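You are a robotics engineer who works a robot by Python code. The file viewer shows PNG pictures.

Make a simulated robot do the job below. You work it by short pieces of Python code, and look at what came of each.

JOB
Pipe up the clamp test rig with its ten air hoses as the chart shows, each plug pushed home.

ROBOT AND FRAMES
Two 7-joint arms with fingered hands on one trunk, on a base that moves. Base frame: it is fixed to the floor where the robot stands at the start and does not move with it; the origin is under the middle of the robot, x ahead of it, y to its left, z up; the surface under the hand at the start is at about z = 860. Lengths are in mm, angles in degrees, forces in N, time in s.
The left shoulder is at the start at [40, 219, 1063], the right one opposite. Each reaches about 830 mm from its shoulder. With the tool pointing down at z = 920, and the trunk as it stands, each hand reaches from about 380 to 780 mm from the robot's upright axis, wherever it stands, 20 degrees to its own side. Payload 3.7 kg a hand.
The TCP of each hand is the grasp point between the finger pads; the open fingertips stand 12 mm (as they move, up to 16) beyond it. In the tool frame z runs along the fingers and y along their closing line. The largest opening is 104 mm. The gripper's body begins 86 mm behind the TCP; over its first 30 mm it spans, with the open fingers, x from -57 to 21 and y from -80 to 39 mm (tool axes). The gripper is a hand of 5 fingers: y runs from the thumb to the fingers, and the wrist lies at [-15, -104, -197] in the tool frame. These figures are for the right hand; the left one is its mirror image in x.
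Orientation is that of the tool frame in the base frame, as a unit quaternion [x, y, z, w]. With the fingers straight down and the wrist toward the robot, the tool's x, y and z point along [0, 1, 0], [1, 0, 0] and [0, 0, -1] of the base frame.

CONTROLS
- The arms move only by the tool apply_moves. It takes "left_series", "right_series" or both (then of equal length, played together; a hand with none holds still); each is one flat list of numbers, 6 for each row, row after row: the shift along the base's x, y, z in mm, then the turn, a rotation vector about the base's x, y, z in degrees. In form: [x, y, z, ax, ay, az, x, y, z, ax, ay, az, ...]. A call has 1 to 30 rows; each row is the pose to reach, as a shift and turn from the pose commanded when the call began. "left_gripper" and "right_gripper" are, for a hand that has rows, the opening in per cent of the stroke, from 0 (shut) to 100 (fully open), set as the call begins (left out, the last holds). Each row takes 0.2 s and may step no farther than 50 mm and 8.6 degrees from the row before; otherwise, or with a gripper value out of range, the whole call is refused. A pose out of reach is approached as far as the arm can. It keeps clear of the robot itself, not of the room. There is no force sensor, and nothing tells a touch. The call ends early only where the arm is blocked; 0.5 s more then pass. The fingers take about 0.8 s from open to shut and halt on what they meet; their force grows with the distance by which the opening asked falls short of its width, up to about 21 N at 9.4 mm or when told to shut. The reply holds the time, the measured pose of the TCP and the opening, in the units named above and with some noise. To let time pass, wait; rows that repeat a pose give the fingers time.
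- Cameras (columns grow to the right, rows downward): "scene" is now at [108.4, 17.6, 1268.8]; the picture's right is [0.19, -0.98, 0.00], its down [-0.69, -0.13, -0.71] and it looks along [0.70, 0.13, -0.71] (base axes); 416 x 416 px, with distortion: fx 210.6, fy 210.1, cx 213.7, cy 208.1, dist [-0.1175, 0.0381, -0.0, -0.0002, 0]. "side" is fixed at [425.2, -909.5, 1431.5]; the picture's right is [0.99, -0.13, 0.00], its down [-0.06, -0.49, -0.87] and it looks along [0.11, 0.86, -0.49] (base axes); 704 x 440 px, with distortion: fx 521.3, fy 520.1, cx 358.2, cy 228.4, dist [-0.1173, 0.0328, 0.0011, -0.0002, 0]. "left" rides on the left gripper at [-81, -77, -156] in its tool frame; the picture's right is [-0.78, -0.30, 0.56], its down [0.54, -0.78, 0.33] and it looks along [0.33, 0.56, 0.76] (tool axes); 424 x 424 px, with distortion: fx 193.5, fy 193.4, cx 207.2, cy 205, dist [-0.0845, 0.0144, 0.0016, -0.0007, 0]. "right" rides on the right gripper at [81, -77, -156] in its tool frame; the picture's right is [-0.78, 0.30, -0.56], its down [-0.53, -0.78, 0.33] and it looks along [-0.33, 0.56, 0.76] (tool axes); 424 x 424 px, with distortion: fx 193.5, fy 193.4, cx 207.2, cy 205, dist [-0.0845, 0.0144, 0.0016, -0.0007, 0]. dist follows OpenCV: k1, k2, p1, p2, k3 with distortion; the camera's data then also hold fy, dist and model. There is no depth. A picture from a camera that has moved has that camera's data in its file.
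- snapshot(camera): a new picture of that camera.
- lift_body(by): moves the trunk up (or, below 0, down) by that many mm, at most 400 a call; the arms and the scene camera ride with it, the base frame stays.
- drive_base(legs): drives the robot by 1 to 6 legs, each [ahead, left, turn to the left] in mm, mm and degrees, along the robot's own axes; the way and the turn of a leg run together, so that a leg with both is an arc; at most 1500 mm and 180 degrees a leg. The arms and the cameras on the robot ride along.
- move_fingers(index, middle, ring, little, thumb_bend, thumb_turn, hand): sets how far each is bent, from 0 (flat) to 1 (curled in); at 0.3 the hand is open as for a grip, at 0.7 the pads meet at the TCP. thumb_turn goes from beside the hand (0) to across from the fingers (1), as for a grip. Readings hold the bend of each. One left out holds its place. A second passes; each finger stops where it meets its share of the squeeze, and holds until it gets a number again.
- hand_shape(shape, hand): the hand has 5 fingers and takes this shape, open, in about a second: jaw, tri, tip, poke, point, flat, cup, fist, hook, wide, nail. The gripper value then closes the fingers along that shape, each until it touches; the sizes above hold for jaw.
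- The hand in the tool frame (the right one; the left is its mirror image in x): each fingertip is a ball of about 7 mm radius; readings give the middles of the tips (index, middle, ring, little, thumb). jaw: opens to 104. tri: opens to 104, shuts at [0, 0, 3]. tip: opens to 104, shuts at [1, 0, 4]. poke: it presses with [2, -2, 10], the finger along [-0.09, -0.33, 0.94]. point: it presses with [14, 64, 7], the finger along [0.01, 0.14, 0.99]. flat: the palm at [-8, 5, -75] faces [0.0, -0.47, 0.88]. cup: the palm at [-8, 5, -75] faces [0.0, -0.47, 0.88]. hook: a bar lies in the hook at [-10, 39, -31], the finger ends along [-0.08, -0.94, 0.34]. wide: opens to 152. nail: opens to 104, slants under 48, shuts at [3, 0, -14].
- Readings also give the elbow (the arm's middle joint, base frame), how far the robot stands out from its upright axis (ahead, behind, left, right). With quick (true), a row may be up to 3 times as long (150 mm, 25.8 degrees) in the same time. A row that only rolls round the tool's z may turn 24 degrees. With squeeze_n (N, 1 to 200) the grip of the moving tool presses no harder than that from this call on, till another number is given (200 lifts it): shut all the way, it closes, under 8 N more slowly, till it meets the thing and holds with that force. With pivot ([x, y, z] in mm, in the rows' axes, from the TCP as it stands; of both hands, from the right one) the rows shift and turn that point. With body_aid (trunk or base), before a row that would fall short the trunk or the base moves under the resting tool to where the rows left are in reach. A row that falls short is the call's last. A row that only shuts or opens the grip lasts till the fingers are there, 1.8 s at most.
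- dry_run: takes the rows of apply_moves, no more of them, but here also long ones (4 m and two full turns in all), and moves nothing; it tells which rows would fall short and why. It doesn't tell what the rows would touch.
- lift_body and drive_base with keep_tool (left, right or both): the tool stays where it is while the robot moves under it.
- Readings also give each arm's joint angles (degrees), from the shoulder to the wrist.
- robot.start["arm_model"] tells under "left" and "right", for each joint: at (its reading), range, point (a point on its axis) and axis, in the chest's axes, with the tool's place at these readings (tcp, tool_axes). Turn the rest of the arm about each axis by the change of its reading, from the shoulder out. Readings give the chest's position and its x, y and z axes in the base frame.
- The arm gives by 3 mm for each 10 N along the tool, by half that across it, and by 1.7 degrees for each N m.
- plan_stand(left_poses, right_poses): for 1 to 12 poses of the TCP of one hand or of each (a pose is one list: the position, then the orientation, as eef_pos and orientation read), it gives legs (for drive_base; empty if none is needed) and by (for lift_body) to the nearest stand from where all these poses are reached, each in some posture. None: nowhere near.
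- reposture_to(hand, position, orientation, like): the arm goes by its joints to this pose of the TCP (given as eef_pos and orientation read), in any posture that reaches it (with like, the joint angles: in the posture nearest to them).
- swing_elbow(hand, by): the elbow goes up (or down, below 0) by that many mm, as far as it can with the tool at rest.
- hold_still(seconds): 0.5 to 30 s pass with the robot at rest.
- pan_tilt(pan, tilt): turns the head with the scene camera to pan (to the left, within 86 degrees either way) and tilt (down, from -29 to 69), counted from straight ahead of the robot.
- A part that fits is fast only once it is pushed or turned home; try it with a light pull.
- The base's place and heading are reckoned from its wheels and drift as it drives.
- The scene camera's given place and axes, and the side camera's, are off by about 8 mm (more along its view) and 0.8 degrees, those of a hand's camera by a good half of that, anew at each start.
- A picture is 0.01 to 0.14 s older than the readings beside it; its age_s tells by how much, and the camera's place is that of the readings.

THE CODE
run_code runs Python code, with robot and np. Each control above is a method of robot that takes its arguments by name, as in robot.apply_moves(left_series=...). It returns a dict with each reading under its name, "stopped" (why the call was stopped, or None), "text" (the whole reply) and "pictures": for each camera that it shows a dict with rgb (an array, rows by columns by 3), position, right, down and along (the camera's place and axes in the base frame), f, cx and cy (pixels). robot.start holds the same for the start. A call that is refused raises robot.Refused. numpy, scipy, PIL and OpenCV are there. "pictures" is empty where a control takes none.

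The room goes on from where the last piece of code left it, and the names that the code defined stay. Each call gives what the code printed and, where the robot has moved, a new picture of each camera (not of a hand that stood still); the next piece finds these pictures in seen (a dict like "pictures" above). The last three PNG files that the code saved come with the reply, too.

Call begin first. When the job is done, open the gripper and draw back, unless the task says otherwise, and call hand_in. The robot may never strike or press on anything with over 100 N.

Request:
begin()

```text
The code runs in /workdir/runs/start0.
clock: 0.0
left_eef_pos: [379.7, 302.4, 1178.7]
left_orientation: [0.707, 0.707, 0.0, 0.0]
left_opening: 103.7
left_shape: jaw
left_bend: [0.3, 0.3, 0.3, 0.3, 0.3, 0.97]
left_fingertips: [[-5.6, 57.7, 2.9], [11.0, 58.7, 4.5], [27.9, 60.0, -0.4], [43.1, 57.8, -19.7], [-0.1, -58.9, 2.0]]
left_joint angles: [1.1, 126.0, 38.8, 104.9, 117.0, -80.3, 35.0]
left_elbow: [50.5, 464.1, 1258.8]
right_eef_pos: [493.1, -114.0, 1138.5]
right_orientation: [0.707, 0.707, -0.001, -0.001]
right_opening: 103.7
right_shape: jaw
right_bend: [0.3, 0.3, 0.3, 0.3, 0.3, 0.97]
right_fingertips: [[5.7, 57.4, 2.8], [-11.4, 59.2, 4.1], [-28.4, 59.1, 0.3], [-43.6, 57.3, -19.2], [0.2, -59.3, 2.3]]
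right_joint angles: [124.8, 32.4, -85.3, 92.4, 88.3, -93.6, 59.9]
right_elbow: [269.5, -372.8, 1223.2]
trunk travel left (down, up): [-300.0, 171.0]
robot x, y, heading: [0.5, -0.2, 0.1]
stands out: [569.0, 399.0, 548.0, 438.0]
chest position: [-0.5, 1.0, 1062.0]
chest axes: [[1.0, 0.0, -0.0008], [0.0, 1.0, -0.0008], [0.0008, 0.0008, 1.0]]
head pan, tilt: [10.7, 44.9]
at 0 s; pictures: scene, right, left, side
```

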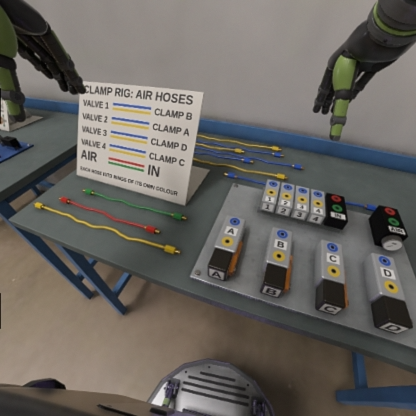

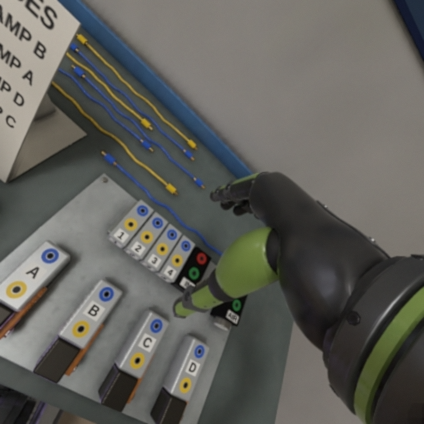

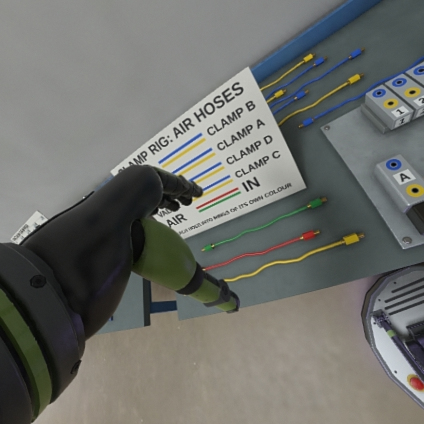

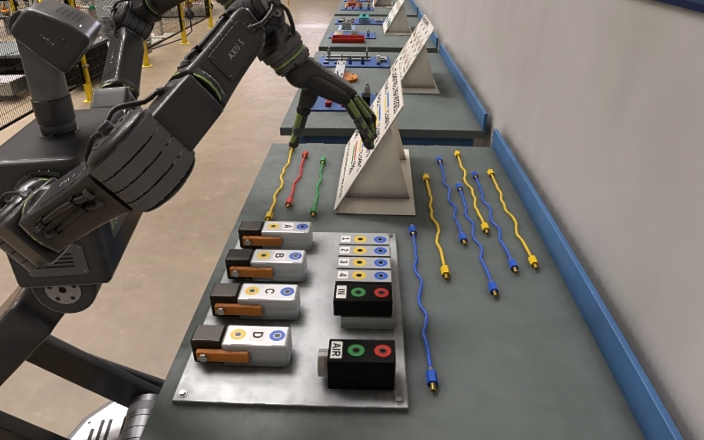

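```python
import numpy as np, cv2, json
from PIL import Image
print(robot.start.keys())
for k,v in robot.start.items():
    if k not in('pictures','text'): print(k, v)
for c,p in robot.start['pictures'].items():
    print(c,{k:(v if k!='rgb' else v.shape) for k,v in p.items()})
def up(p,name,s=3,box=None):
    im=p['rgb'] if isinstance(p,dict) else p
    if box: im=im[box[1]:box[3],box[0]:box[2]]
    Image.fromarray(im).resize((int(im.shape[1]*s),int(im.shape[0]*s)),Image.LANCZOS).save(name)
P=robot.start['pictures']
up(P['scene'],'a.png',3); up(P['side'],'b.png',2); up(P['left'],'c.png',3)
```

```text
dict_keys(['stopped', 'text', 'clock', 'left_eef_pos', 'left_orientation', 'left_opening', 'left_shape', 'left_bend', 'left_fingertips', 'left_joint angles', 'left_elbow', 'right_eef_pos', 'right_orientation', 'right_opening', 'right_shape', 'right_bend', 'right_fingertips', 'right_joint angles', 'right_elbow', 'trunk travel left (down, up)', 'robot x, y, heading', 'stands out', 'chest position', 'chest axes', 'head pan, tilt', 'pictures', 'arm_model'])
stopped None
clock 0.0
left_eef_pos [379.7, 302.4, 1178.7]
left_orientation [0.707, 0.707, 0.0, 0.0]
left_opening 103.7
left_shape jaw
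left_bend [0.3, 0.3, 0.3, 0.3, 0.3, 0.97]
left_fingertips [[-5.6, 57.7, 2.9], [11.0, 58.7, 4.5], [27.9, 60.0, -0.4], [43.1, 57.8, -19.7], [-0.1, -58.9, 2.0]]
left_joint angles [1.1, 126.0, 38.8, 104.9, 117.0, -80.3, 35.0]
left_elbow [50.5, 464.1, 1258.8]
right_eef_pos [493.1, -114.0, 1138.5]
right_orientation [0.707, 0.707, -0.001, -0.001]
right_opening 103.7
right_shape jaw
right_bend [0.3, 0.3, 0.3, 0.3, 0.3, 0.97]
right_fingertips [[5.7, 57.4, 2.8], [-11.4, 59.2, 4.1], [-28.4, 59.1, 0.3], [-43.6, 57.3, -19.2], [0.2, -59.3, 2.3]]
right_joint angles [124.8, 32.4, -85.3, 92.4, 88.3, -93.6, 59.9]
right_elbow [269.5, -372.8, 1223.2]
trunk travel left (down, up) [-300.0, 171.0]
robot x, y, heading [0.5, -0.2, 0.1]
stands out [569.0, 399.0, 548.0, 438.0]
chest position [-0.5, 1.0, 1062.0]
chest axes [[1.0, 0.0, -0.0008], [0.0, 1.0, -0.0008], [0.0008, 0.0008, 1.0]]
head pan, tilt [10.7, 44.9]
arm_model {'left': {'at': [1.13, 126.01, 38.77, 104.93, 117.01, -80.34, 34.99], 'range': [[-66.0, 170.0], [-23.0, 147.0], [-147.0, 147.0], [2.0, 144.0], [-164.0, 164.0], [-115.0, 115.0], [-172.0, 172.0]], 'point': [[39.1, 149.8, 0.7], [39.1, 218.3, 0.8], [38.0, 295.2, 56.8], [50.7, 467.3, 197.9], [124.3, 428.2, 245.0], [272.9, 315.8, 315.3], [306.1, 315.9, 271.4]], 'axis': [[0.0, -1.0, -0.0008], [0.9998, 0.0, 0.0206], [0.0121, -0.8085, -0.5884], [0.639, 0.4589, -0.6173], [-0.7463, 0.5643, -0.353], [-0.4563, -0.8198, -0.346], [-0.603, -0.0011, 0.7978]], 'slides': [False, False, False, False, False, False, False], 'tcp': [377.7, 301.0, 118.2], 'tool_axes': [[-0.0014, 1.0, 0.0002], [1.0, 0.0014, 0.0015], [0.0015, 0.0002, -1.0]]}, 'right': {'at': [124.8, 32.41, -85.29, 92.38, 88.35, -93.61, 59.89], 'range': [[-66.0, 170.0], [-23.0, 147.0], [-147.0, 147.0], [2.0, 144.0], [-164.0, 164.0], [-115.0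, 115.0], [-172.0, 172.0]], 'point': [[39.1, -151.5, 0.5], [39.1, -220.0, 0.4], [105.1, -271.0, 46.3], [266.7, -373.3, 160.8], [314.9, -302.5, 203.8], [387.0, -130.8, 274.1], [420.1, -130.7, 230.1]], 'axis': [[0.0, -1.0, -0.0008], [0.5714, 0.0007, -0.8207], [0.6928, -0.5364, 0.4819], [-0.6056, -0.07, 0.7927], [0.3624, 0.8626, 0.353], [0.6907, -0.5029, 0.5196], [0.6017, 0.001, -0.7988]], 'slides': [False, False, False, False, False, False, False], 'tcp': [491.4, -115.5, 76.8], 'tool_axes': [[0.0005, 1.0, 0.0017], [1.0, -0.0005, -0.0002], [-0.0002, 0.0017, -1.0]]}}
scene {'position': array([ 108.4,   17.6, 1268.8]), 'right': array([ 1.857e-01, -9.826e-01,  6.000e-04]), 'down': array([-0.6944, -0.1317, -0.7075]), 'along': array([ 0.6953,  0.1309, -0.7067]), 'f': 210.6, 'cx': 213.7, 'cy': 208.1, 'fy': 210.1, 'dist': array([-0.1175,  0.0381, -0.    , -0.0002,  0.    ]), 'model': 'radial', 'age_s': 0.04, 'rgb': (416, 416, 3)}
right {'position': array([ 416.4,  -34.5, 1294.5]), 'right': array([ 0.2957, -0.7768,  0.556 ]), 'down': array([-0.779 , -0.533 , -0.3303]), 'along': array([ 0.553 , -0.3354, -0.7627]), 'f': 193.5, 'cx': 207.2, 'cy': 205.0, 'fy': 193.4, 'dist': array([-0.0845,  0.0144,  0.0016, -0.0007,  0.    ]), 'model': 'radial', 'age_s': 0.054, 'rgb': (424, 424, 3)}
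left {'position': array([ 300.9,  222.3, 1335.3]), 'right': array([-0.2964, -0.7766, -0.5559]), 'down': array([-0.7765,  0.5348, -0.3333]), 'along': array([ 0.5562,  0.3328, -0.7616]), 'f': 193.5, 'cx': 207.2, 'cy': 205.0, 'fy': 193.4, 'dist': array([-0.0845,  0.0144,  0.0016, -0.0007,  0.    ]), 'model': 'radial', 'age_s': 0.048, 'rgb': (424, 424, 3)}
side {'position': array([ 425.2, -909.5, 1431.5]), 'right': array([ 0.9916, -0.1291,  0.    ]), 'down': array([-0.0639, -0.4908, -0.869 ]), 'along': array([ 0.1122,  0.8617, -0.4949]), 'f': 521.3, 'cx': 358.2, 'cy': 228.4, 'fy': 520.1, 'dist': array([-0.1173,  0.0328,  0.0011, -0.0002,  0.    ]), 'model': 'radial', 'age_s': 0.101, 'rgb': (440, 704, 3)}
at 0 s; pictures: a.png, b.png, c.png
```

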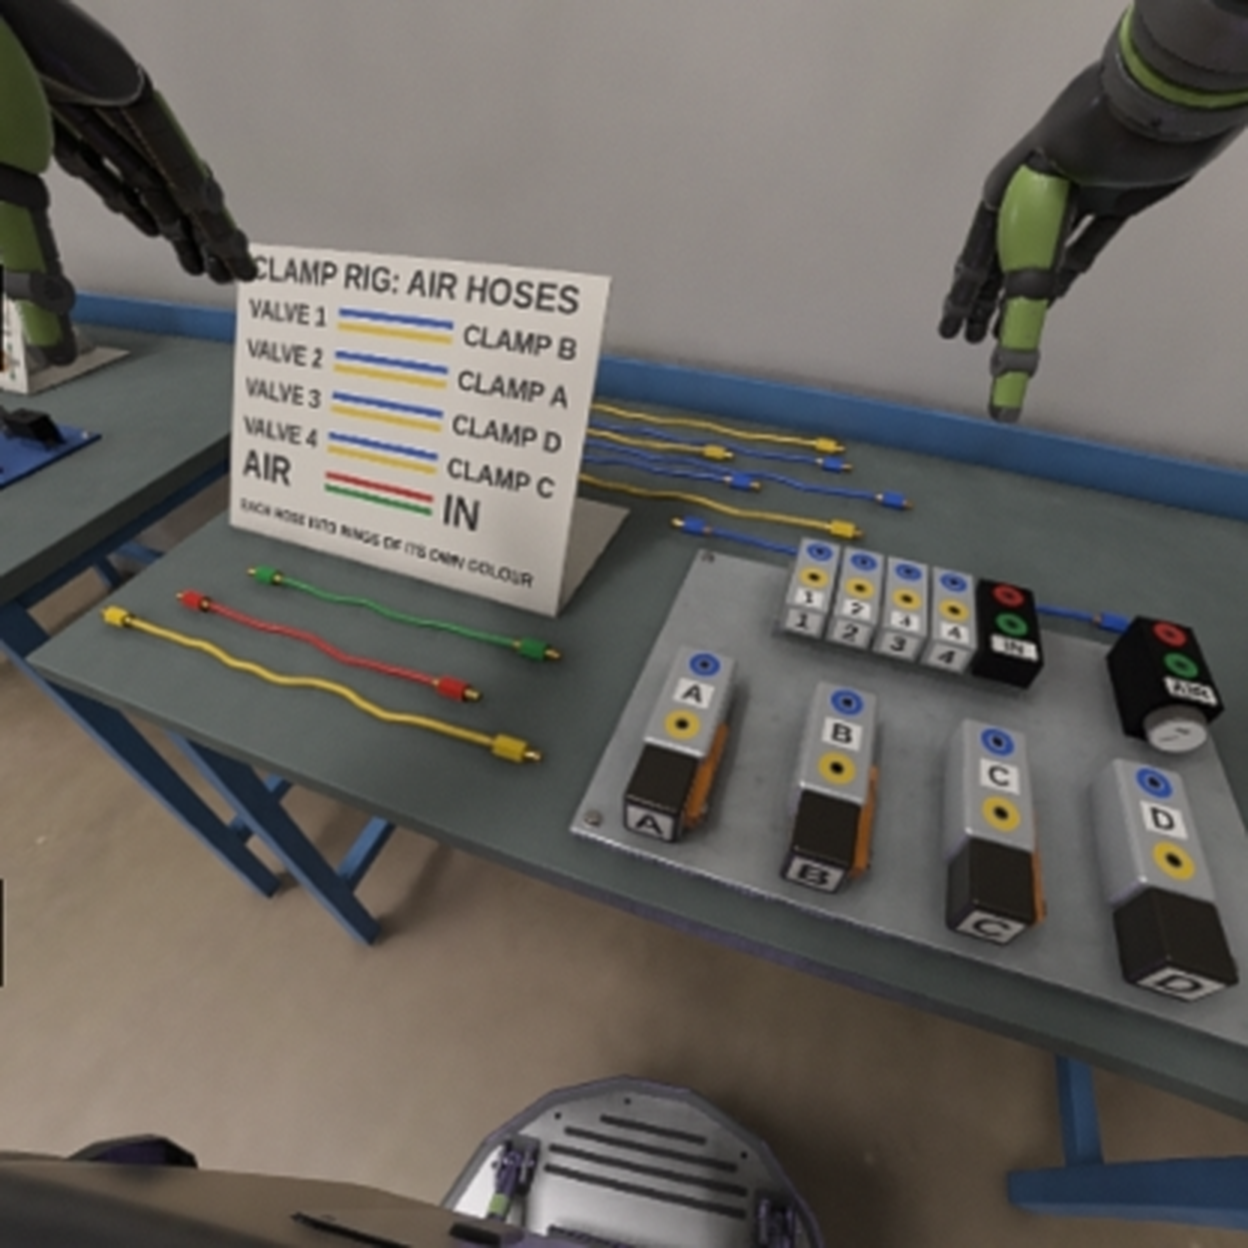

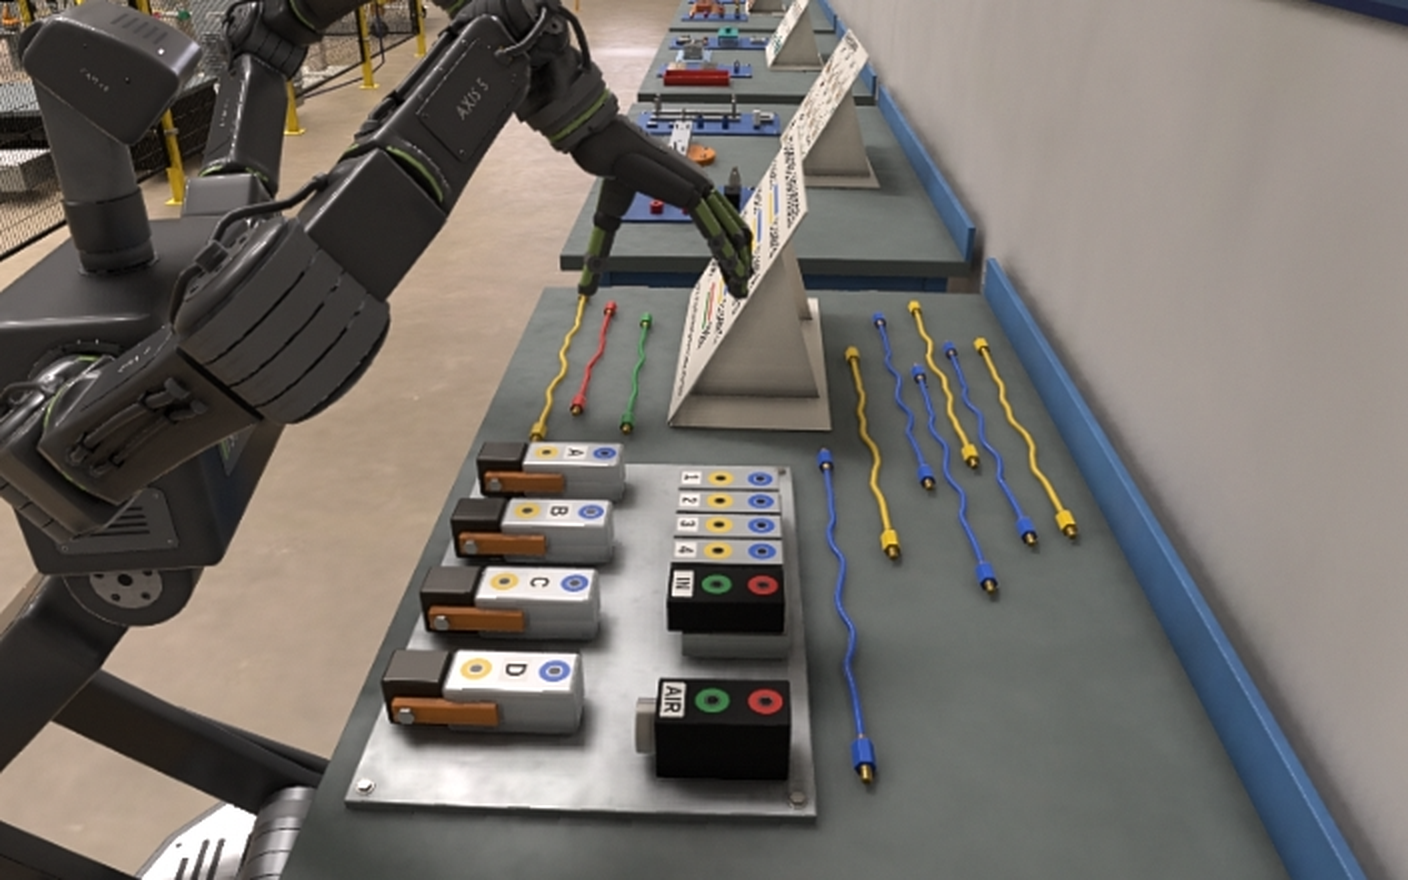

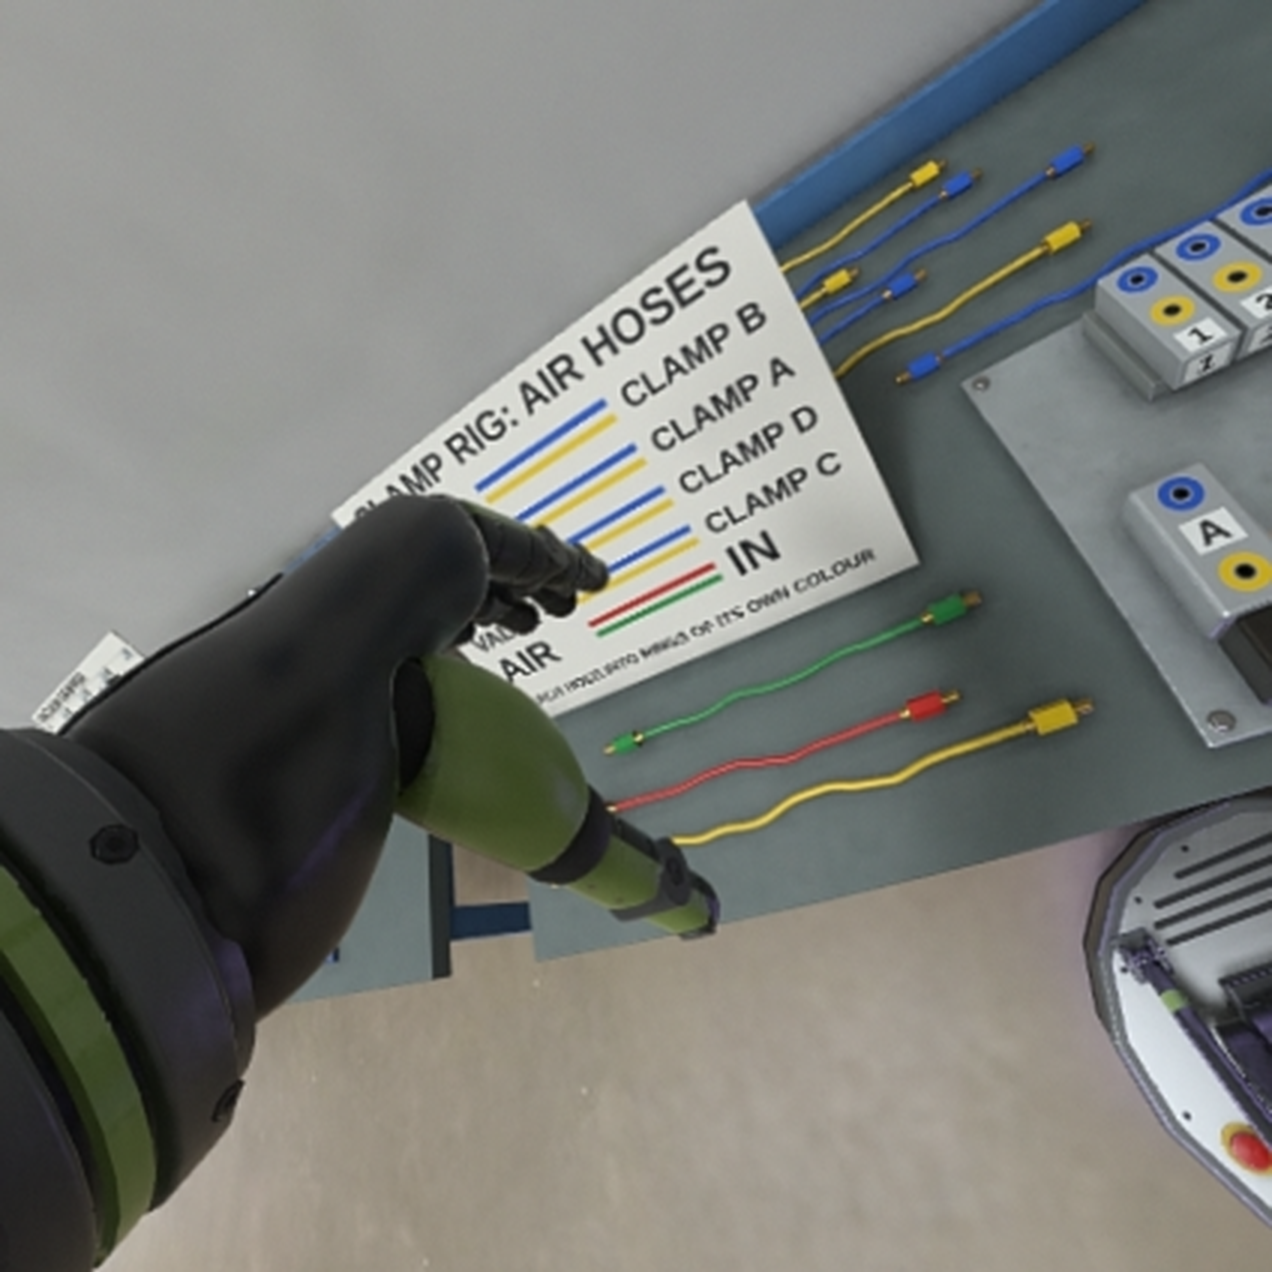

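```python
from scipy.spatial.transform import Rotation as Rot
from scipy.optimize import least_squares
np.set_printoptions(precision=1,suppress=True,linewidth=160)
def camR(p): return np.array([p['right'],p['down'],p['along']],float).T
def KK(p): return np.array([[p['f'],0,p['cx']],[0,p['fy'],p['cy']],[0,0,1.]])
def ray(p,uv):
    n=cv2.undistortPointsIter(np.array([[uv]],float),KK(p),np.array(p['dist'],float),None,None,(3,50,1e-9))[0,0]
    d=camR(p)@np.array([n[0],n[1],1.]); return np.array(p['position'],float),d/np.linalg.norm(d)
def proj(p,X):
    X=np.atleast_2d(np.array(X,float)); c=(X-p['position'])@camR(p)
    x=c[:,0]/c[:,2];y=c[:,1]/c[:,2];k1,k2,p1,p2,k3=p['dist'];r2=x*x+y*y
    f=1+k1*r2+k2*r2*r2+k3*r2**3
    xd=x*f+2*p1*x*y+p2*(r2+2*x*x); yd=y*f+p1*(r2+2*y*y)+2*p2*x*y
    return np.c_[p['f']*xd+p['cx'],p['fy']*yd+p['cy']]
def onz(p,uv,z):
    o,d=ray(p,uv); return o+d*(z-o[2])/d[2]
def tri(obs):
    A=np.zeros((3,3));b=np.zeros(3);rs=[ray(p,uv) for p,uv in obs]
    for o,d in rs:
        M=np.eye(3)-np.outer(d,d);A+=M;b+=M@o
    X=np.linalg.solve(A,b); return X,np.array([np.linalg.norm(np.cross(X-o,d)) for o,d in rs])
sc={'1b':(820,551),'1y':(813,577),'2b':(863,561),'2y':(860,587),'3b':(908,571),'3y':(906,598),'4b':(954,581),'4y':(954,610),'INr':(1008,595),'INg':(1012,624),'AIRr':(1168,633),'AIRg':(1181,664),'Ab':(704,664),'Ay':(682,723),'Bb':(846,702),'By':(837,767),'Cb':(996,741),'Cy':(1001,812),'Db':(1153,782),'Dy':(1173,859)}
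sd={'1b':(760,479),'1y':(720,478),'2b':(760,502),'2y':(720,501),'3b':(761,525),'3y':(719,524),'4b':(762,551),'4y':(718,550),'INr':(763,585),'INg':(716,584),'AIRr':(765,701),'AIRg':(711,700),'Ab':(604,453),'Ay':(546,452),'Bb':(590,511),'By':(527,510),'Cb':(574,583),'Cy':(504,581),'Db':(554,671),'Dy':(475,668)}
port0={}
for k in sc:
    X,e=tri([(P['scene'],(np.array(sc[k])+.5)/3-.5),(P['side'],(np.array(sd[k])+.5)/2-.5)]); port0[k]=X; print(k,X,e)
hs={'Y0':((583,297),(537,436)),'R':((611,305),(577,410)),'G':((646,318),(627,428)),'B0':((824,455),(866,775)),'Y1':((852,351),(893,553)),'B1':((879,317),(929,485)),'B2':((919,369),(991,590)),'Y2':((914,305),(973,464)),'B3':((950,346),(1032,540)),'Y3':((980,342),(1071,532))}
for k,(a,b) in hs.items():
    A=onz(P['side'],(np.array(a)+.5)/2-.5,866);B=onz(P['side'],(np.array(b)+.5)/2-.5,866);print(k,A,B,np.linalg.norm(A-B).round())
for a,b in ['1B','2A','3D','4C']:
    for c in 'by': print(a,b,c,np.linalg.norm(port0[a+c]-port0[b+c]).round())
print(np.linalg.norm(port0['INr']-port0['AIRr']))
```

```text
1b [578.4 -58.1 915.9] [0.8 0.8]
1y [540.3 -51.4 916. ] [0.7 0.7]
2b [572.3 -96.8 914.8] [1.3 1.3]
2y [535.2 -91.7 915.4] [0.9 0.9]
3b [ 566.4 -136.3  915. ] [0.9 0.9]
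3y [ 529.  -130.3  915.2] [0.7 0.7]
4b [ 560.7 -176.3  914.8] [1. 1.]
4y [ 522.8 -170.2  914.5] [0.5 0.5]
INr [ 553.6 -223.1  913.1] [0.8 0.8]
INg [ 515.1 -217.7  913.8] [0.8 0.8]
AIRr [ 532.9 -357.6  910.9] [1.4 1.4]
AIRg [ 494.7 -352.6  912.1] [1.7 1.7]
Ab [431.2  30.  906.5] [1. 1.]
Ay [372.1  38.4 907.4] [1.2 1.2]
Bb [414.3 -77.4 905.1] [1. 1.]
By [355.5 -69.4 906. ] [1.2 1.2]
Cb [ 398.3 -185.7  902.8] [1.6 1.6]
Cy [ 339.2 -177.6  904.1] [1.6 1.6]
Db [ 381.8 -294.6  901.2] [1.8 1.8]
Dy [ 322.3 -285.6  902.5] [2.3 2.3]
Y0 [416.  588.6 866. ] [356.2 150.5 866. ] 442.0
R [456.7 549.3 866. ] [402.5 210.2 866. ] 343.0
G [504.7 490.8 866. ] [459.4 156.5 866. ] 337.0
B0 [671.1  65.  866. ] [ 600.  -397.6  866. ] 468.0
Y1 [770.4 338.2 866. ] [ 695.1 -128.4  866. ] 473.0
B1 [839.  452.6 866. ] [767.1 -12.1 866. ] 470.0
B2 [843.2 271.4 866. ] [ 767.5 -197.2  866. ] 475.0
Y2 [903.9 493.1 866. ] [828.7  24.5 866. ] 475.0
B3 [908.  338.9 866. ] [ 836.  -125.6  866. ] 470.0
Y3 [954.2 347.5 866. ] [ 880.3 -117.5  866. ] 471.0
1 B b 166.0
1 B y 186.0
2 A b 190.0
2 A y 209.0
3 D b 244.0
3 D y 259.0
4 C b 163.0
4 C y 184.0
136.05864667262475
at 0 s; pictures: none, as the robot has not moved
```

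```python
S={'r':robot.start}
CMD={h:[np.array(robot.start[h+'_eef_pos'],float),Rot.from_quat(robot.start[h+'_orientation'])] for h in('left','right')}
def upd(r):
    S['r']=r
    if r.get('stopped'): print('STOPPED:',r['stopped'])
    return r
def pose(h,r=None):
    r=r or S['r']; return np.array(r[h+'_eef_pos'],float),Rot.from_quat(r[h+'_orientation'])
def sync(h=None):
    for k in ([h] if h else ['left','right']): CMD[k]=list(pose(k))
def tips(h,r=None): return np.array((r or S['r'])[h+'_fingertips'])
for sh in ['tip','nail','tri']:
    r=upd(robot.hand_shape(shape=sh,hand='right'))
    print(sh,r['right_opening'],r['right_bend'],r['right_fingertips'])
    for g in (30,15,0):
        r=upd(robot.apply_moves(right_series=[0]*6*3,right_gripper=g))
        print('  ',g,r['right_opening'],r['right_bend'],r['right_fingertips'])
        if g==15:
            a=cv2.resize(r['pictures']['side']['rgb'][0:200,230:430],(600,600),interpolation=cv2.INTER_CUBIC)
            b=cv2.resize(r['pictures']['scene']['rgb'][0:170,246:416],(600,600),interpolation=cv2.INTER_CUBIC)
            c=cv2.resize(r['pictures']['right']['rgb'][120:380,130:390],(600,600),interpolation=cv2.INTER_CUBIC)
            Image.fromarray(np.hstack([a,b,c])).save(sh+'.png')
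print(r['text'])
print(r['pictures'].keys())
```

```text
tip 103.3 [0.31, 0.9, 0.92, 0.92, 0.3, 0.97] [[1.3, 58.3, 3.5], [-8.8, -4.0, -42.5], [-25.9, -7.7, -49.9], [-35.8, -10.6, -54.8], [0.2, -59.3, 2.3]]
   30 31.3 [0.58, 0.93, 0.95, 0.96, 0.58, 1.0] [[0.1, 24.0, 3.9], [-9.2, -4.2, -46.9], [-25.3, -7.2, -54.7], [-36.6, -8.4, -62.0], [0.2, -24.5, 3.1]]
   15 15.2 [0.64, 0.93, 0.95, 0.96, 0.65, 1.0] [[0.0, 14.1, 3.7], [-9.2, -4.2, -46.9], [-25.7, -7.7, -55.7], [-36.6, -8.4, -62.0], [-0.3, -14.7, 3.7]]
Traceback (most recent call last):
  File "code3", line 20, in <module>
    a=cv2.resize(r['pictures']['side']['rgb'][0:200,230:430],(600,600),interpolation=cv2.INTER_CUBIC)
                 ~~~~~~~~~~~~~^^^^^^^^
KeyError: 'side'
at 5 s; pictures: scene, right, side
```

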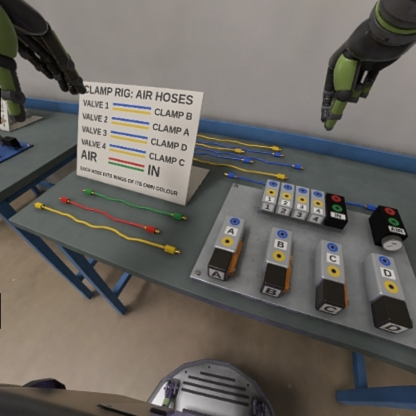

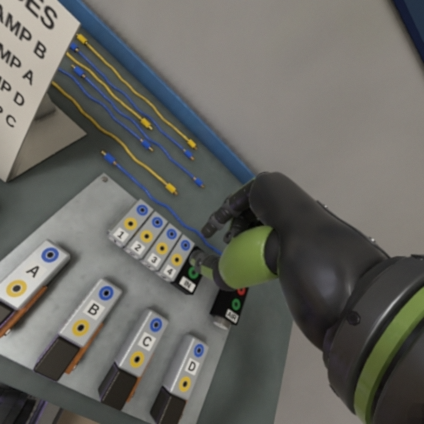

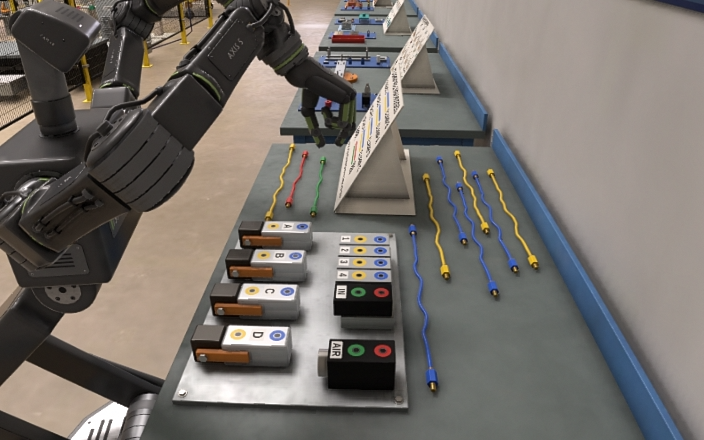

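```python
def snap(c):
    r=robot.snapshot(camera=c); S['snap']=r
    p=r['pictures'][c]; p['rd']={k:v for k,v in r.items() if k not in('pictures','text')}
    return p
def rows_to(h,targets,step=40,astep=8.0,minrows=1,start=None):
    p0,R0=start or CMD[h]; out=[]; pc,Rc=p0,R0
    for p,R in targets:
        p=np.array(p,float); rv=(R*Rc.inv()).as_rotvec()
        n=int(max(minrows,np.ceil(np.linalg.norm(p-pc)/step),np.ceil(np.degrees(np.linalg.norm(rv))/astep)))
        for i in range(1,n+1):
            out.append((pc+(p-pc)*i/n,Rot.from_rotvec(rv*i/n)*Rc))
        pc,Rc=p,R
    return out
def flat(h,ps,start=None):
    p0,R0=start or CMD[h]
    return [float(v) for p,R in ps for v in np.r_[p-p0,np.degrees((R*R0.inv()).as_rotvec())]]
def play(h,ps,g=None,**kw):
    r=None
    for i in range(0,len(ps),30):
        ch=ps[i:i+30]; a={h+'_series':flat(h,ch)}
        if g is not None and i==0: a[h+'_gripper']=g
        r=upd(robot.apply_moves(**a,**kw))
        p,R=pose(h); e=np.linalg.norm(p-ch[-1][0]); ea=np.degrees((R*ch[-1][1].inv()).magnitude())
        if r['stopped'] or e>8 or ea>4:
            print('OFF',h,'err',e.round(1),ea.round(1),'at',p, r['text'][:400]); sync(h); S['ok']=False; return r
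        CMD[h]=[ch[-1][0].copy(),ch[-1][1]]
    S['ok']=True
    return r
def goto(h,p=None,R=None,g=None,step=40,astep=8.0,minrows=1,**kw):
    p=CMD[h][0] if p is None else p; R=CMD[h][1] if R is None else R
    return play(h,rows_to(h,[(p,R)],step,astep,minrows),g,**kw)
def dry(h,targets):
    r=robot.dry_run(**{h+'_series':flat(h,[(np.array(p,float),R) for p,R in targets])}); return r
r=robot.dry_run(right_series=[0,0,-100,0,0,0]); print(r)
p=snap('side'); print(S['snap']['text'])
for sh in ['tip','nail','tri']:
    r=upd(robot.hand_shape(shape=sh,hand='right'))
    print(sh,r['right_opening'],r['right_bend'],r['right_fingertips'])
    for g in (30,15):
        r=upd(robot.apply_moves(right_series=[0]*6*3,right_gripper=g))
        print('  ',g,r['right_opening'],r['right_bend'],r['right_fingertips'])
        if g==15:
            a=cv2.resize(snap('side')['rgb'][0:170,230:400],(600,600),interpolation=cv2.INTER_CUBIC)
            b=cv2.resize(snap('scene')['rgb'][0:150,266:416],(600,600),interpolation=cv2.INTER_CUBIC)
            c=cv2.resize(snap('right')['rgb'][140:340,150:350],(600,600),interpolation=cv2.INTER_CUBIC)
            Image.fromarray(np.hstack([a,b,c])).save(sh+'.png')
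```

```text
{'stopped': None, 'text': 'every row is in reach\nright fingertips at the last pose, as now bent (base frame): [[506.0, -115.0, 1035.0], [488.0, -124.0, 1086.0], [485.0, -140.0, 1095.0], [484.0, -151.0, 1101.0], [477.0, -115.0, 1036.0]]', 'every row is in reach': '', 'right fingertips at the last pose, as now bent (base frame)': [[506.0, -115.0, 1035.0], [488.0, -124.0, 1086.0], [485.0, -140.0, 1095.0], [484.0, -151.0, 1101.0], [477.0, -115.0, 1036.0]], 'pictures': {}}
taken
tip 92.8 [0.3, 0.93, 0.95, 0.96, 0.34, 0.98] [[-0.1, 58.7, 1.7], [-9.2, -4.2, -46.9], [-25.7, -7.7, -55.7], [-36.6, -8.4, -62.0], [-0.4, -58.6, 2.1]]
   30 27.6 [0.57, 0.93, 0.95, 0.96, 0.6, 1.0] [[0.5, 22.4, 3.4], [-9.2, -4.2, -46.9], [-25.4, -7.1, -55.5], [-36.6, -8.4, -62.0], [-0.2, -23.2, 2.5]]
   15 13.3 [0.63, 0.93, 0.95, 0.96, 0.65, 1.0] [[0.7, 15.4, 4.5], [-9.2, -4.2, -46.9], [-25.4, -7.1, -55.5], [-37.2, -8.3, -60.7], [-0.1, -16.1, 2.9]]
nail 97.6 [0.31, 0.93, 0.95, 0.96, 0.33, 0.97] [[-0.3, 57.1, 3.1], [-9.2, -4.2, -46.9], [-25.4, -7.1, -55.5], [-37.2, -8.3, -60.7], [-0.5, -58.8, 1.7]]
   30 30.7 [0.7, 0.93, 0.95, 0.96, 0.5, 1.0] [[1.6, 23.0, -13.7], [-9.2, -4.2, -46.9], [-25.4, -7.1, -55.5], [-35.9, -7.7, -61.8], [1.1, -22.8, -14.9]]
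   15 16.5 [0.73, 0.93, 0.95, 0.96, 0.5, 1.0] [[3.1, 15.3, -14.0], [-9.2, -4.2, -46.9], [-25.4, -7.1, -55.5], [-37.5, -8.0, -61.1], [2.1, -16.2, -14.7]]
tri 93.9 [0.31, 0.35, 0.95, 0.96, 0.34, 0.97] [[8.5, 57.9, 2.6], [-9.3, 51.2, 3.8], [-25.4, -7.1, -55.5], [-36.9, -8.3, -62.2], [1.6, -57.4, 2.1]]
   30 30.2 [0.58, 0.58, 0.95, 0.96, 0.59, 1.0] [[8.3, 23.0, 4.2], [-9.6, 22.1, 4.3], [-25.4, -7.1, -55.5], [-35.8, -7.5, -62.8], [0.7, -22.5, 3.4]]
   15 15.0 [0.64, 0.64, 0.95, 0.96, 0.64, 1.0] [[8.6, 14.8, 4.2], [-9.1, 15.2, 4.0], [-25.4, -7.1, -55.5], [-35.8, -7.5, -62.8], [0.1, -15.9, 3.0]]
at 18 s; pictures: scene, side, tip.png, nail.png, tri.png
```

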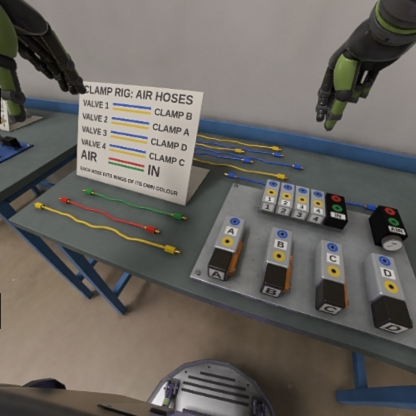

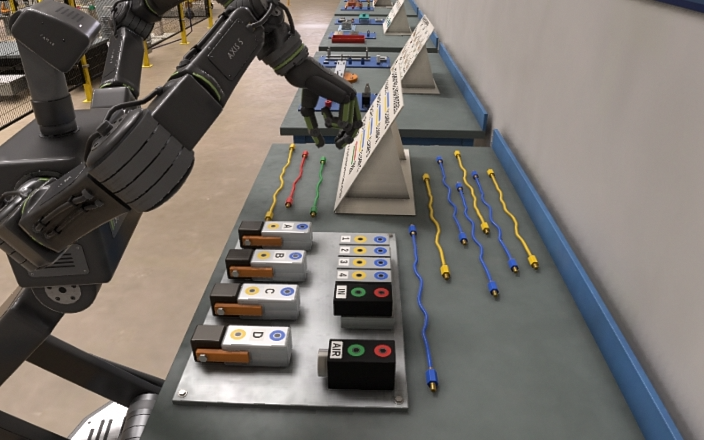

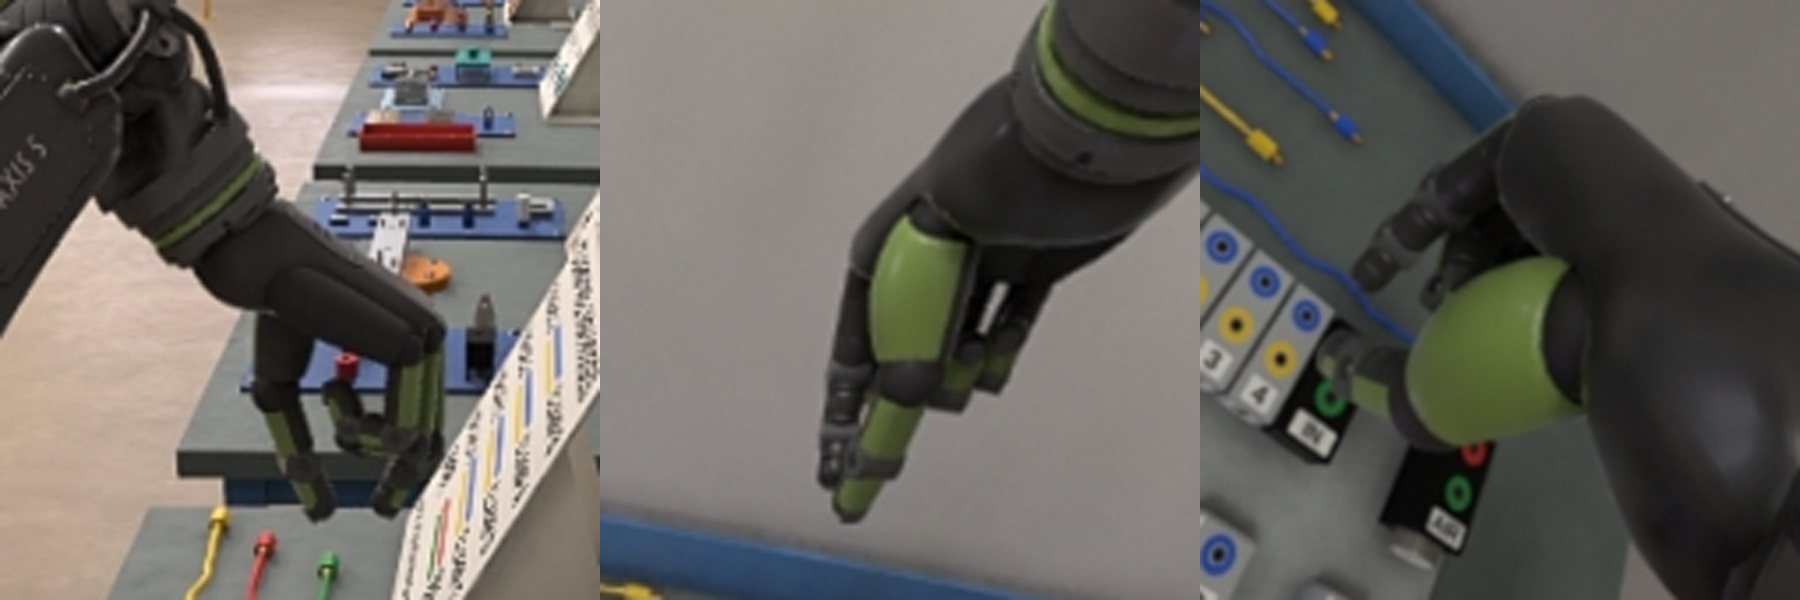

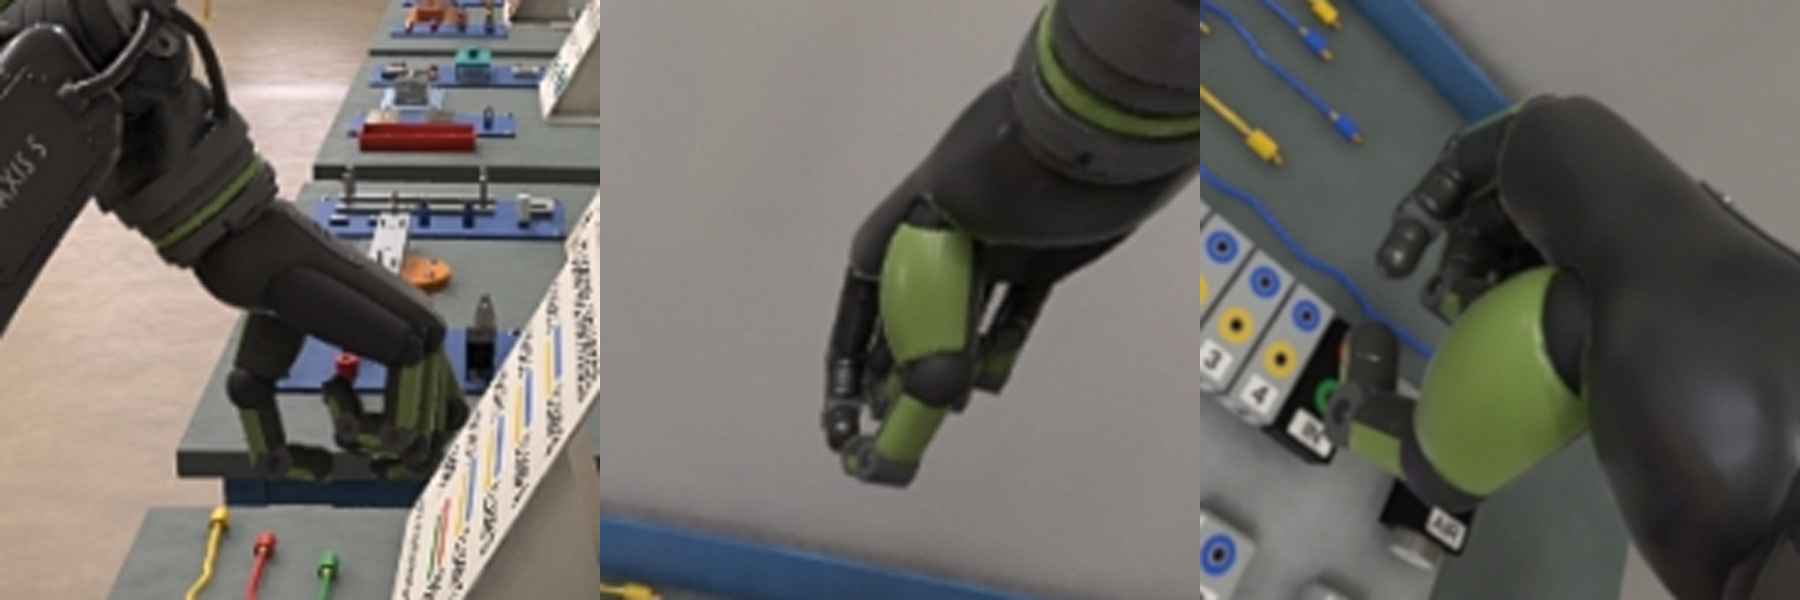

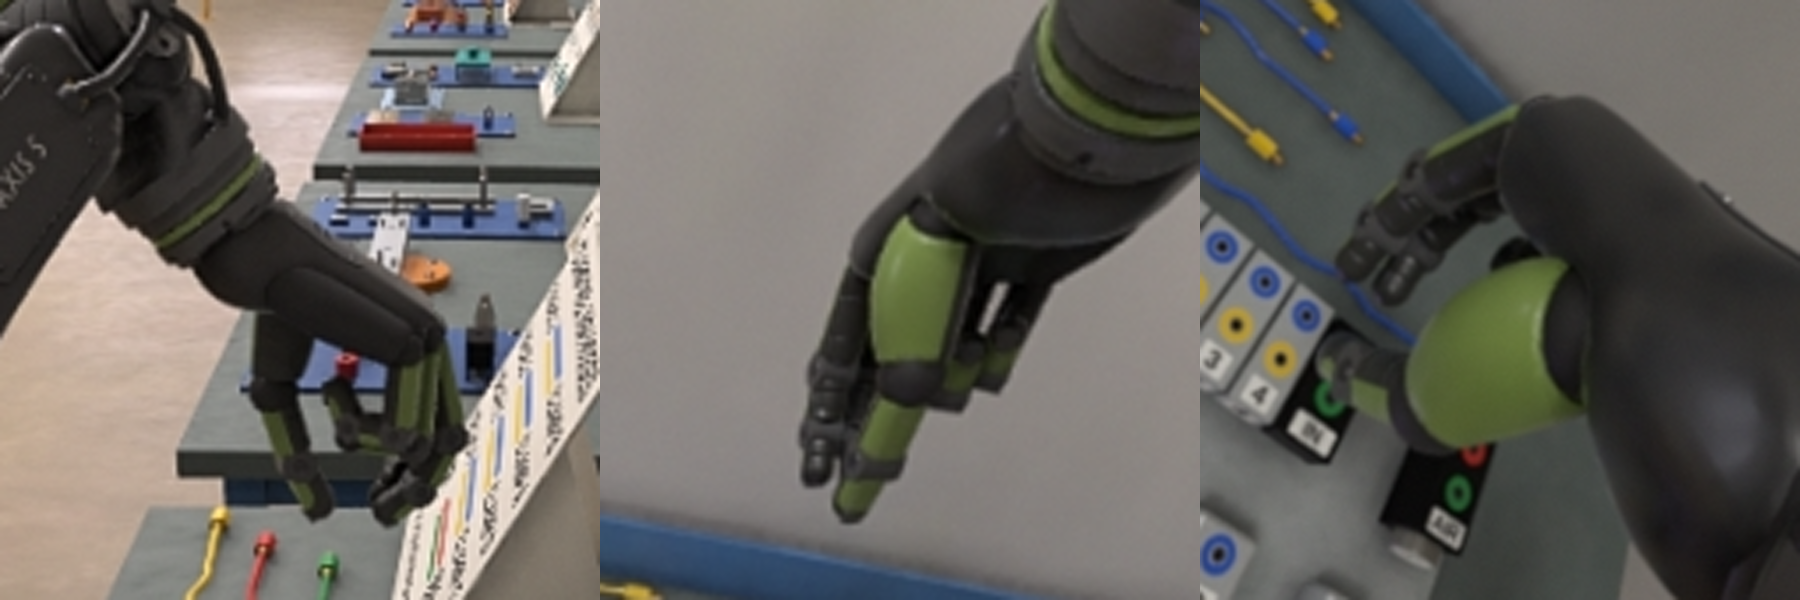

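```python
r=upd(robot.hand_shape(shape='tip',hand='right'))
r=upd(robot.apply_moves(right_series=[0]*6*3,right_gripper=30))
Rdown=Rot.from_matrix(np.array([[0,1,0],[1,0,0],[0,0,-1.]]).T)
def ori(yaw=0,tilt=0,pitch=0):
    # tilt about the closing line (+: fingers point to the left); pitch about tool x (+: fingers point ahead)
    return Rot.from_euler('z',yaw,degrees=True)*Rot.from_euler('y',-pitch,degrees=True)*Rot.from_euler('x',tilt,degrees=True)*Rdown
for name,p,R in [('ins1b',(578,-58,930),ori(-8,45)),('insAy',(372,38,925),ori(-8,45)),('insDy',(322,-285,925),ori(-8,45)),('insAIR',(533,-357,930),ori(-8,45)),
                 ('pickB0',(603,-380,868),ori(-8,-45)),('pickY1',(697,-110,868),ori(-8,-45)),('pickY3',(880,-100,868),ori(-8,-45)),('pickG',(462,175,868),ori(-8,-45))]:
    print(name,dry('right',[(p,R)])['text'].split('right fingertips')[0])
```

```text
ins1b every row is in reach

insAy every row is in reach

insDy every row is in reach

insAIR every row is in reach

pickB0 every row is in reach

pickY1 right hand would fall short: row 1 (row 1: the arm is stretched; short by 13.0 mm and 2.0 degrees; no clear posture reaches the last pose from here; it does with the base 100.0 mm ahead and 0.0 to the left; it does with the tool turned by [19.0, -18.0, 15.0] degrees about the base axes; with body_aid the robot looks for a place from which the rows are in reach)

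pickY3 right hand would fall short: row 1 (row 1: the arm is stretched; short by 206.0 mm and 20.0 degrees; no clear posture reaches the last pose from here; it does with the base 300.0 mm ahead and 0.0 to the left; with body_aid the robot looks for a place from which the rows are in reach)

pickG right hand would fall short: row 1 (row 1: joint 2, 6 at its end (1 is at the shoulder); short by 95.0 mm and 11.0 degrees; no clear posture reaches the last pose from here; it does with the base 0.0 mm ahead and 200.0 to the left; with body_aid the robot looks for a place from which the rows are in reach)
at 21 s; pictures: scene, right, side
```

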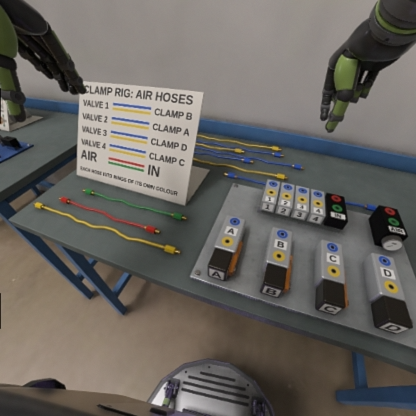

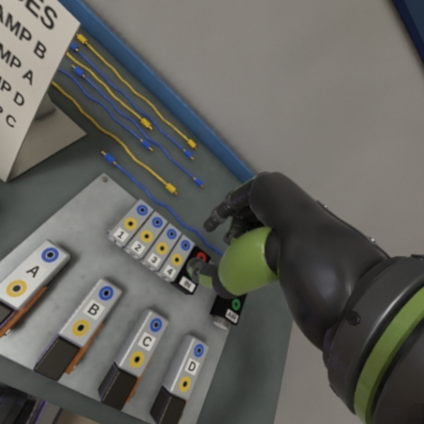

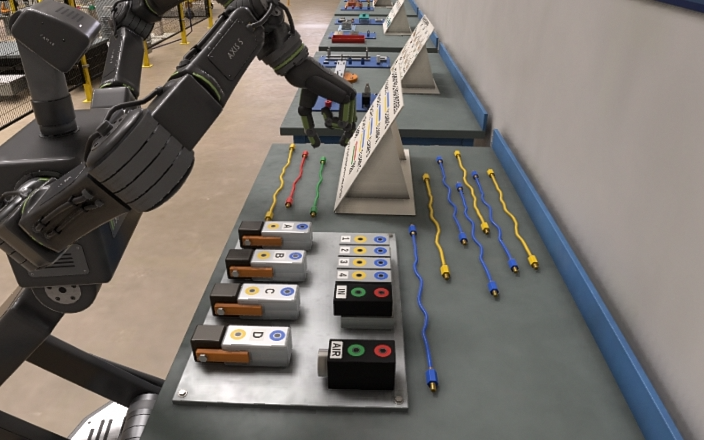

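```python
CAL=[]
def calshot(h):
    upd(robot.hold_still(seconds=0.5))
    r0=S['r']; p=snap(h); 
    p['hand']=h; p['meas']=pose(h,r0); p['cmd']=(CMD[h][0].copy(),CMD[h][1]); p['camname']=h
    p['state']={k:v for k,v in r0.items() if k not in('pictures','text')}
    return p
views=[((500,-180,1040),ori(-8,0)),((540,-150,1000),ori(-8,25)),((560,-120,990),ori(-8,45)),((540,-260,990),ori(-8,45)),((400,-240,985),ori(-8,45)),((400,-60,985),ori(-8,45)),((430,-100,1000),ori(25,30)),((480,-200,1000),ori(40,20)),((470,-250,1010),ori(-30,20))]
for p,R in views:
    t=dry('right',[(p,R)])['text']
    if 'every row' not in t: print(p,t[:200]); continue
    goto('right',p,R)
    c=calshot('right'); CAL.append(c)
    print(c['meas'][0]-np.array(p),np.degrees((c['meas'][1]*R.inv()).as_rotvec()).round(2),S['r']['chest position'],S['r']['right_elbow'], c['position']-(np.array(p)+R.apply([81,-77,-156])))
def mosaic(ims,name,cols=3,s=1):
    ims=[i['rgb'] if isinstance(i,dict) else i for i in ims]
    h=max(i.shape[0] for i in ims);w=max(i.shape[1] for i in ims);rows=-(-len(ims)//cols)
    M=np.zeros((rows*h,cols*w,3),np.uint8)
    for k,i in enumerate(ims): M[k//cols*h:k//cols*h+i.shape[0],k%cols*w:k%cols*w+i.shape[1]]=i
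    up(M,name,s)
mosaic(CAL,'a.png')
```

```text
[-1.5 -1.2  1.2] [-0.1 -0.2 -0.2] [1.1, 0.3, 1063.3] [252.8, -432.4, 1171.2] [-1.9 -2.4  1.1]
[-2.  -2.5  1.7] [ 0.1 -0.  -0.1] [1.2, 0.1, 1063.3] [240.7, -457.2, 1113.4] [-4.  -2.1  0.9]
[-2.6 -1.5 -0.4] [0.2 0.3 0.1] [1.8, 0.2, 1065.6] [236.6, -468.7, 1080.0] [-2.6 -2.   0.1]
[ 0.8 -1.1  1. ] [0.2 0.3 0.1] [1.4, -0.3, 1065.6] [153.2, -515.2, 1068.0] [ 1.1 -1.1  1.6]
[ 0.4 -0.8  0.6] [-0.   0.  -0.1] [-1.0, -0.1, 1059.6] [38.1, -538.4, 1067.3] [-0.4 -1.3  1.6]
[-1.3  2.6  0.8] [ 0.   0.  -0.1] [0.4, 0.7, 1064.3] [222.3, -478.7, 1076.6] [-1.6  0.8  0.7]
[-1.3 -0.4 -0.3] [ 0.2  0.  -0.2] [1.8, 0.3, 1067.0] [219.0, -479.9, 1093.4] [-1.5 -1.9 -0.1]
[-0.6 -3.  -1. ] [ 0.1  0.1 -0.1] [2.0, 0.0, 1067.0] [221.3, -482.7, 1084.2] [-1.2 -3.7  0.6]
[-1.3 -1.2  0. ] [ 0.  -0.2 -0.1] [0.0, -0.1, 1069.4] [179.6, -503.7, 1109.3] [-0.3 -1.9  1.6]
at 39 s; pictures: scene, right, side, a.png
```

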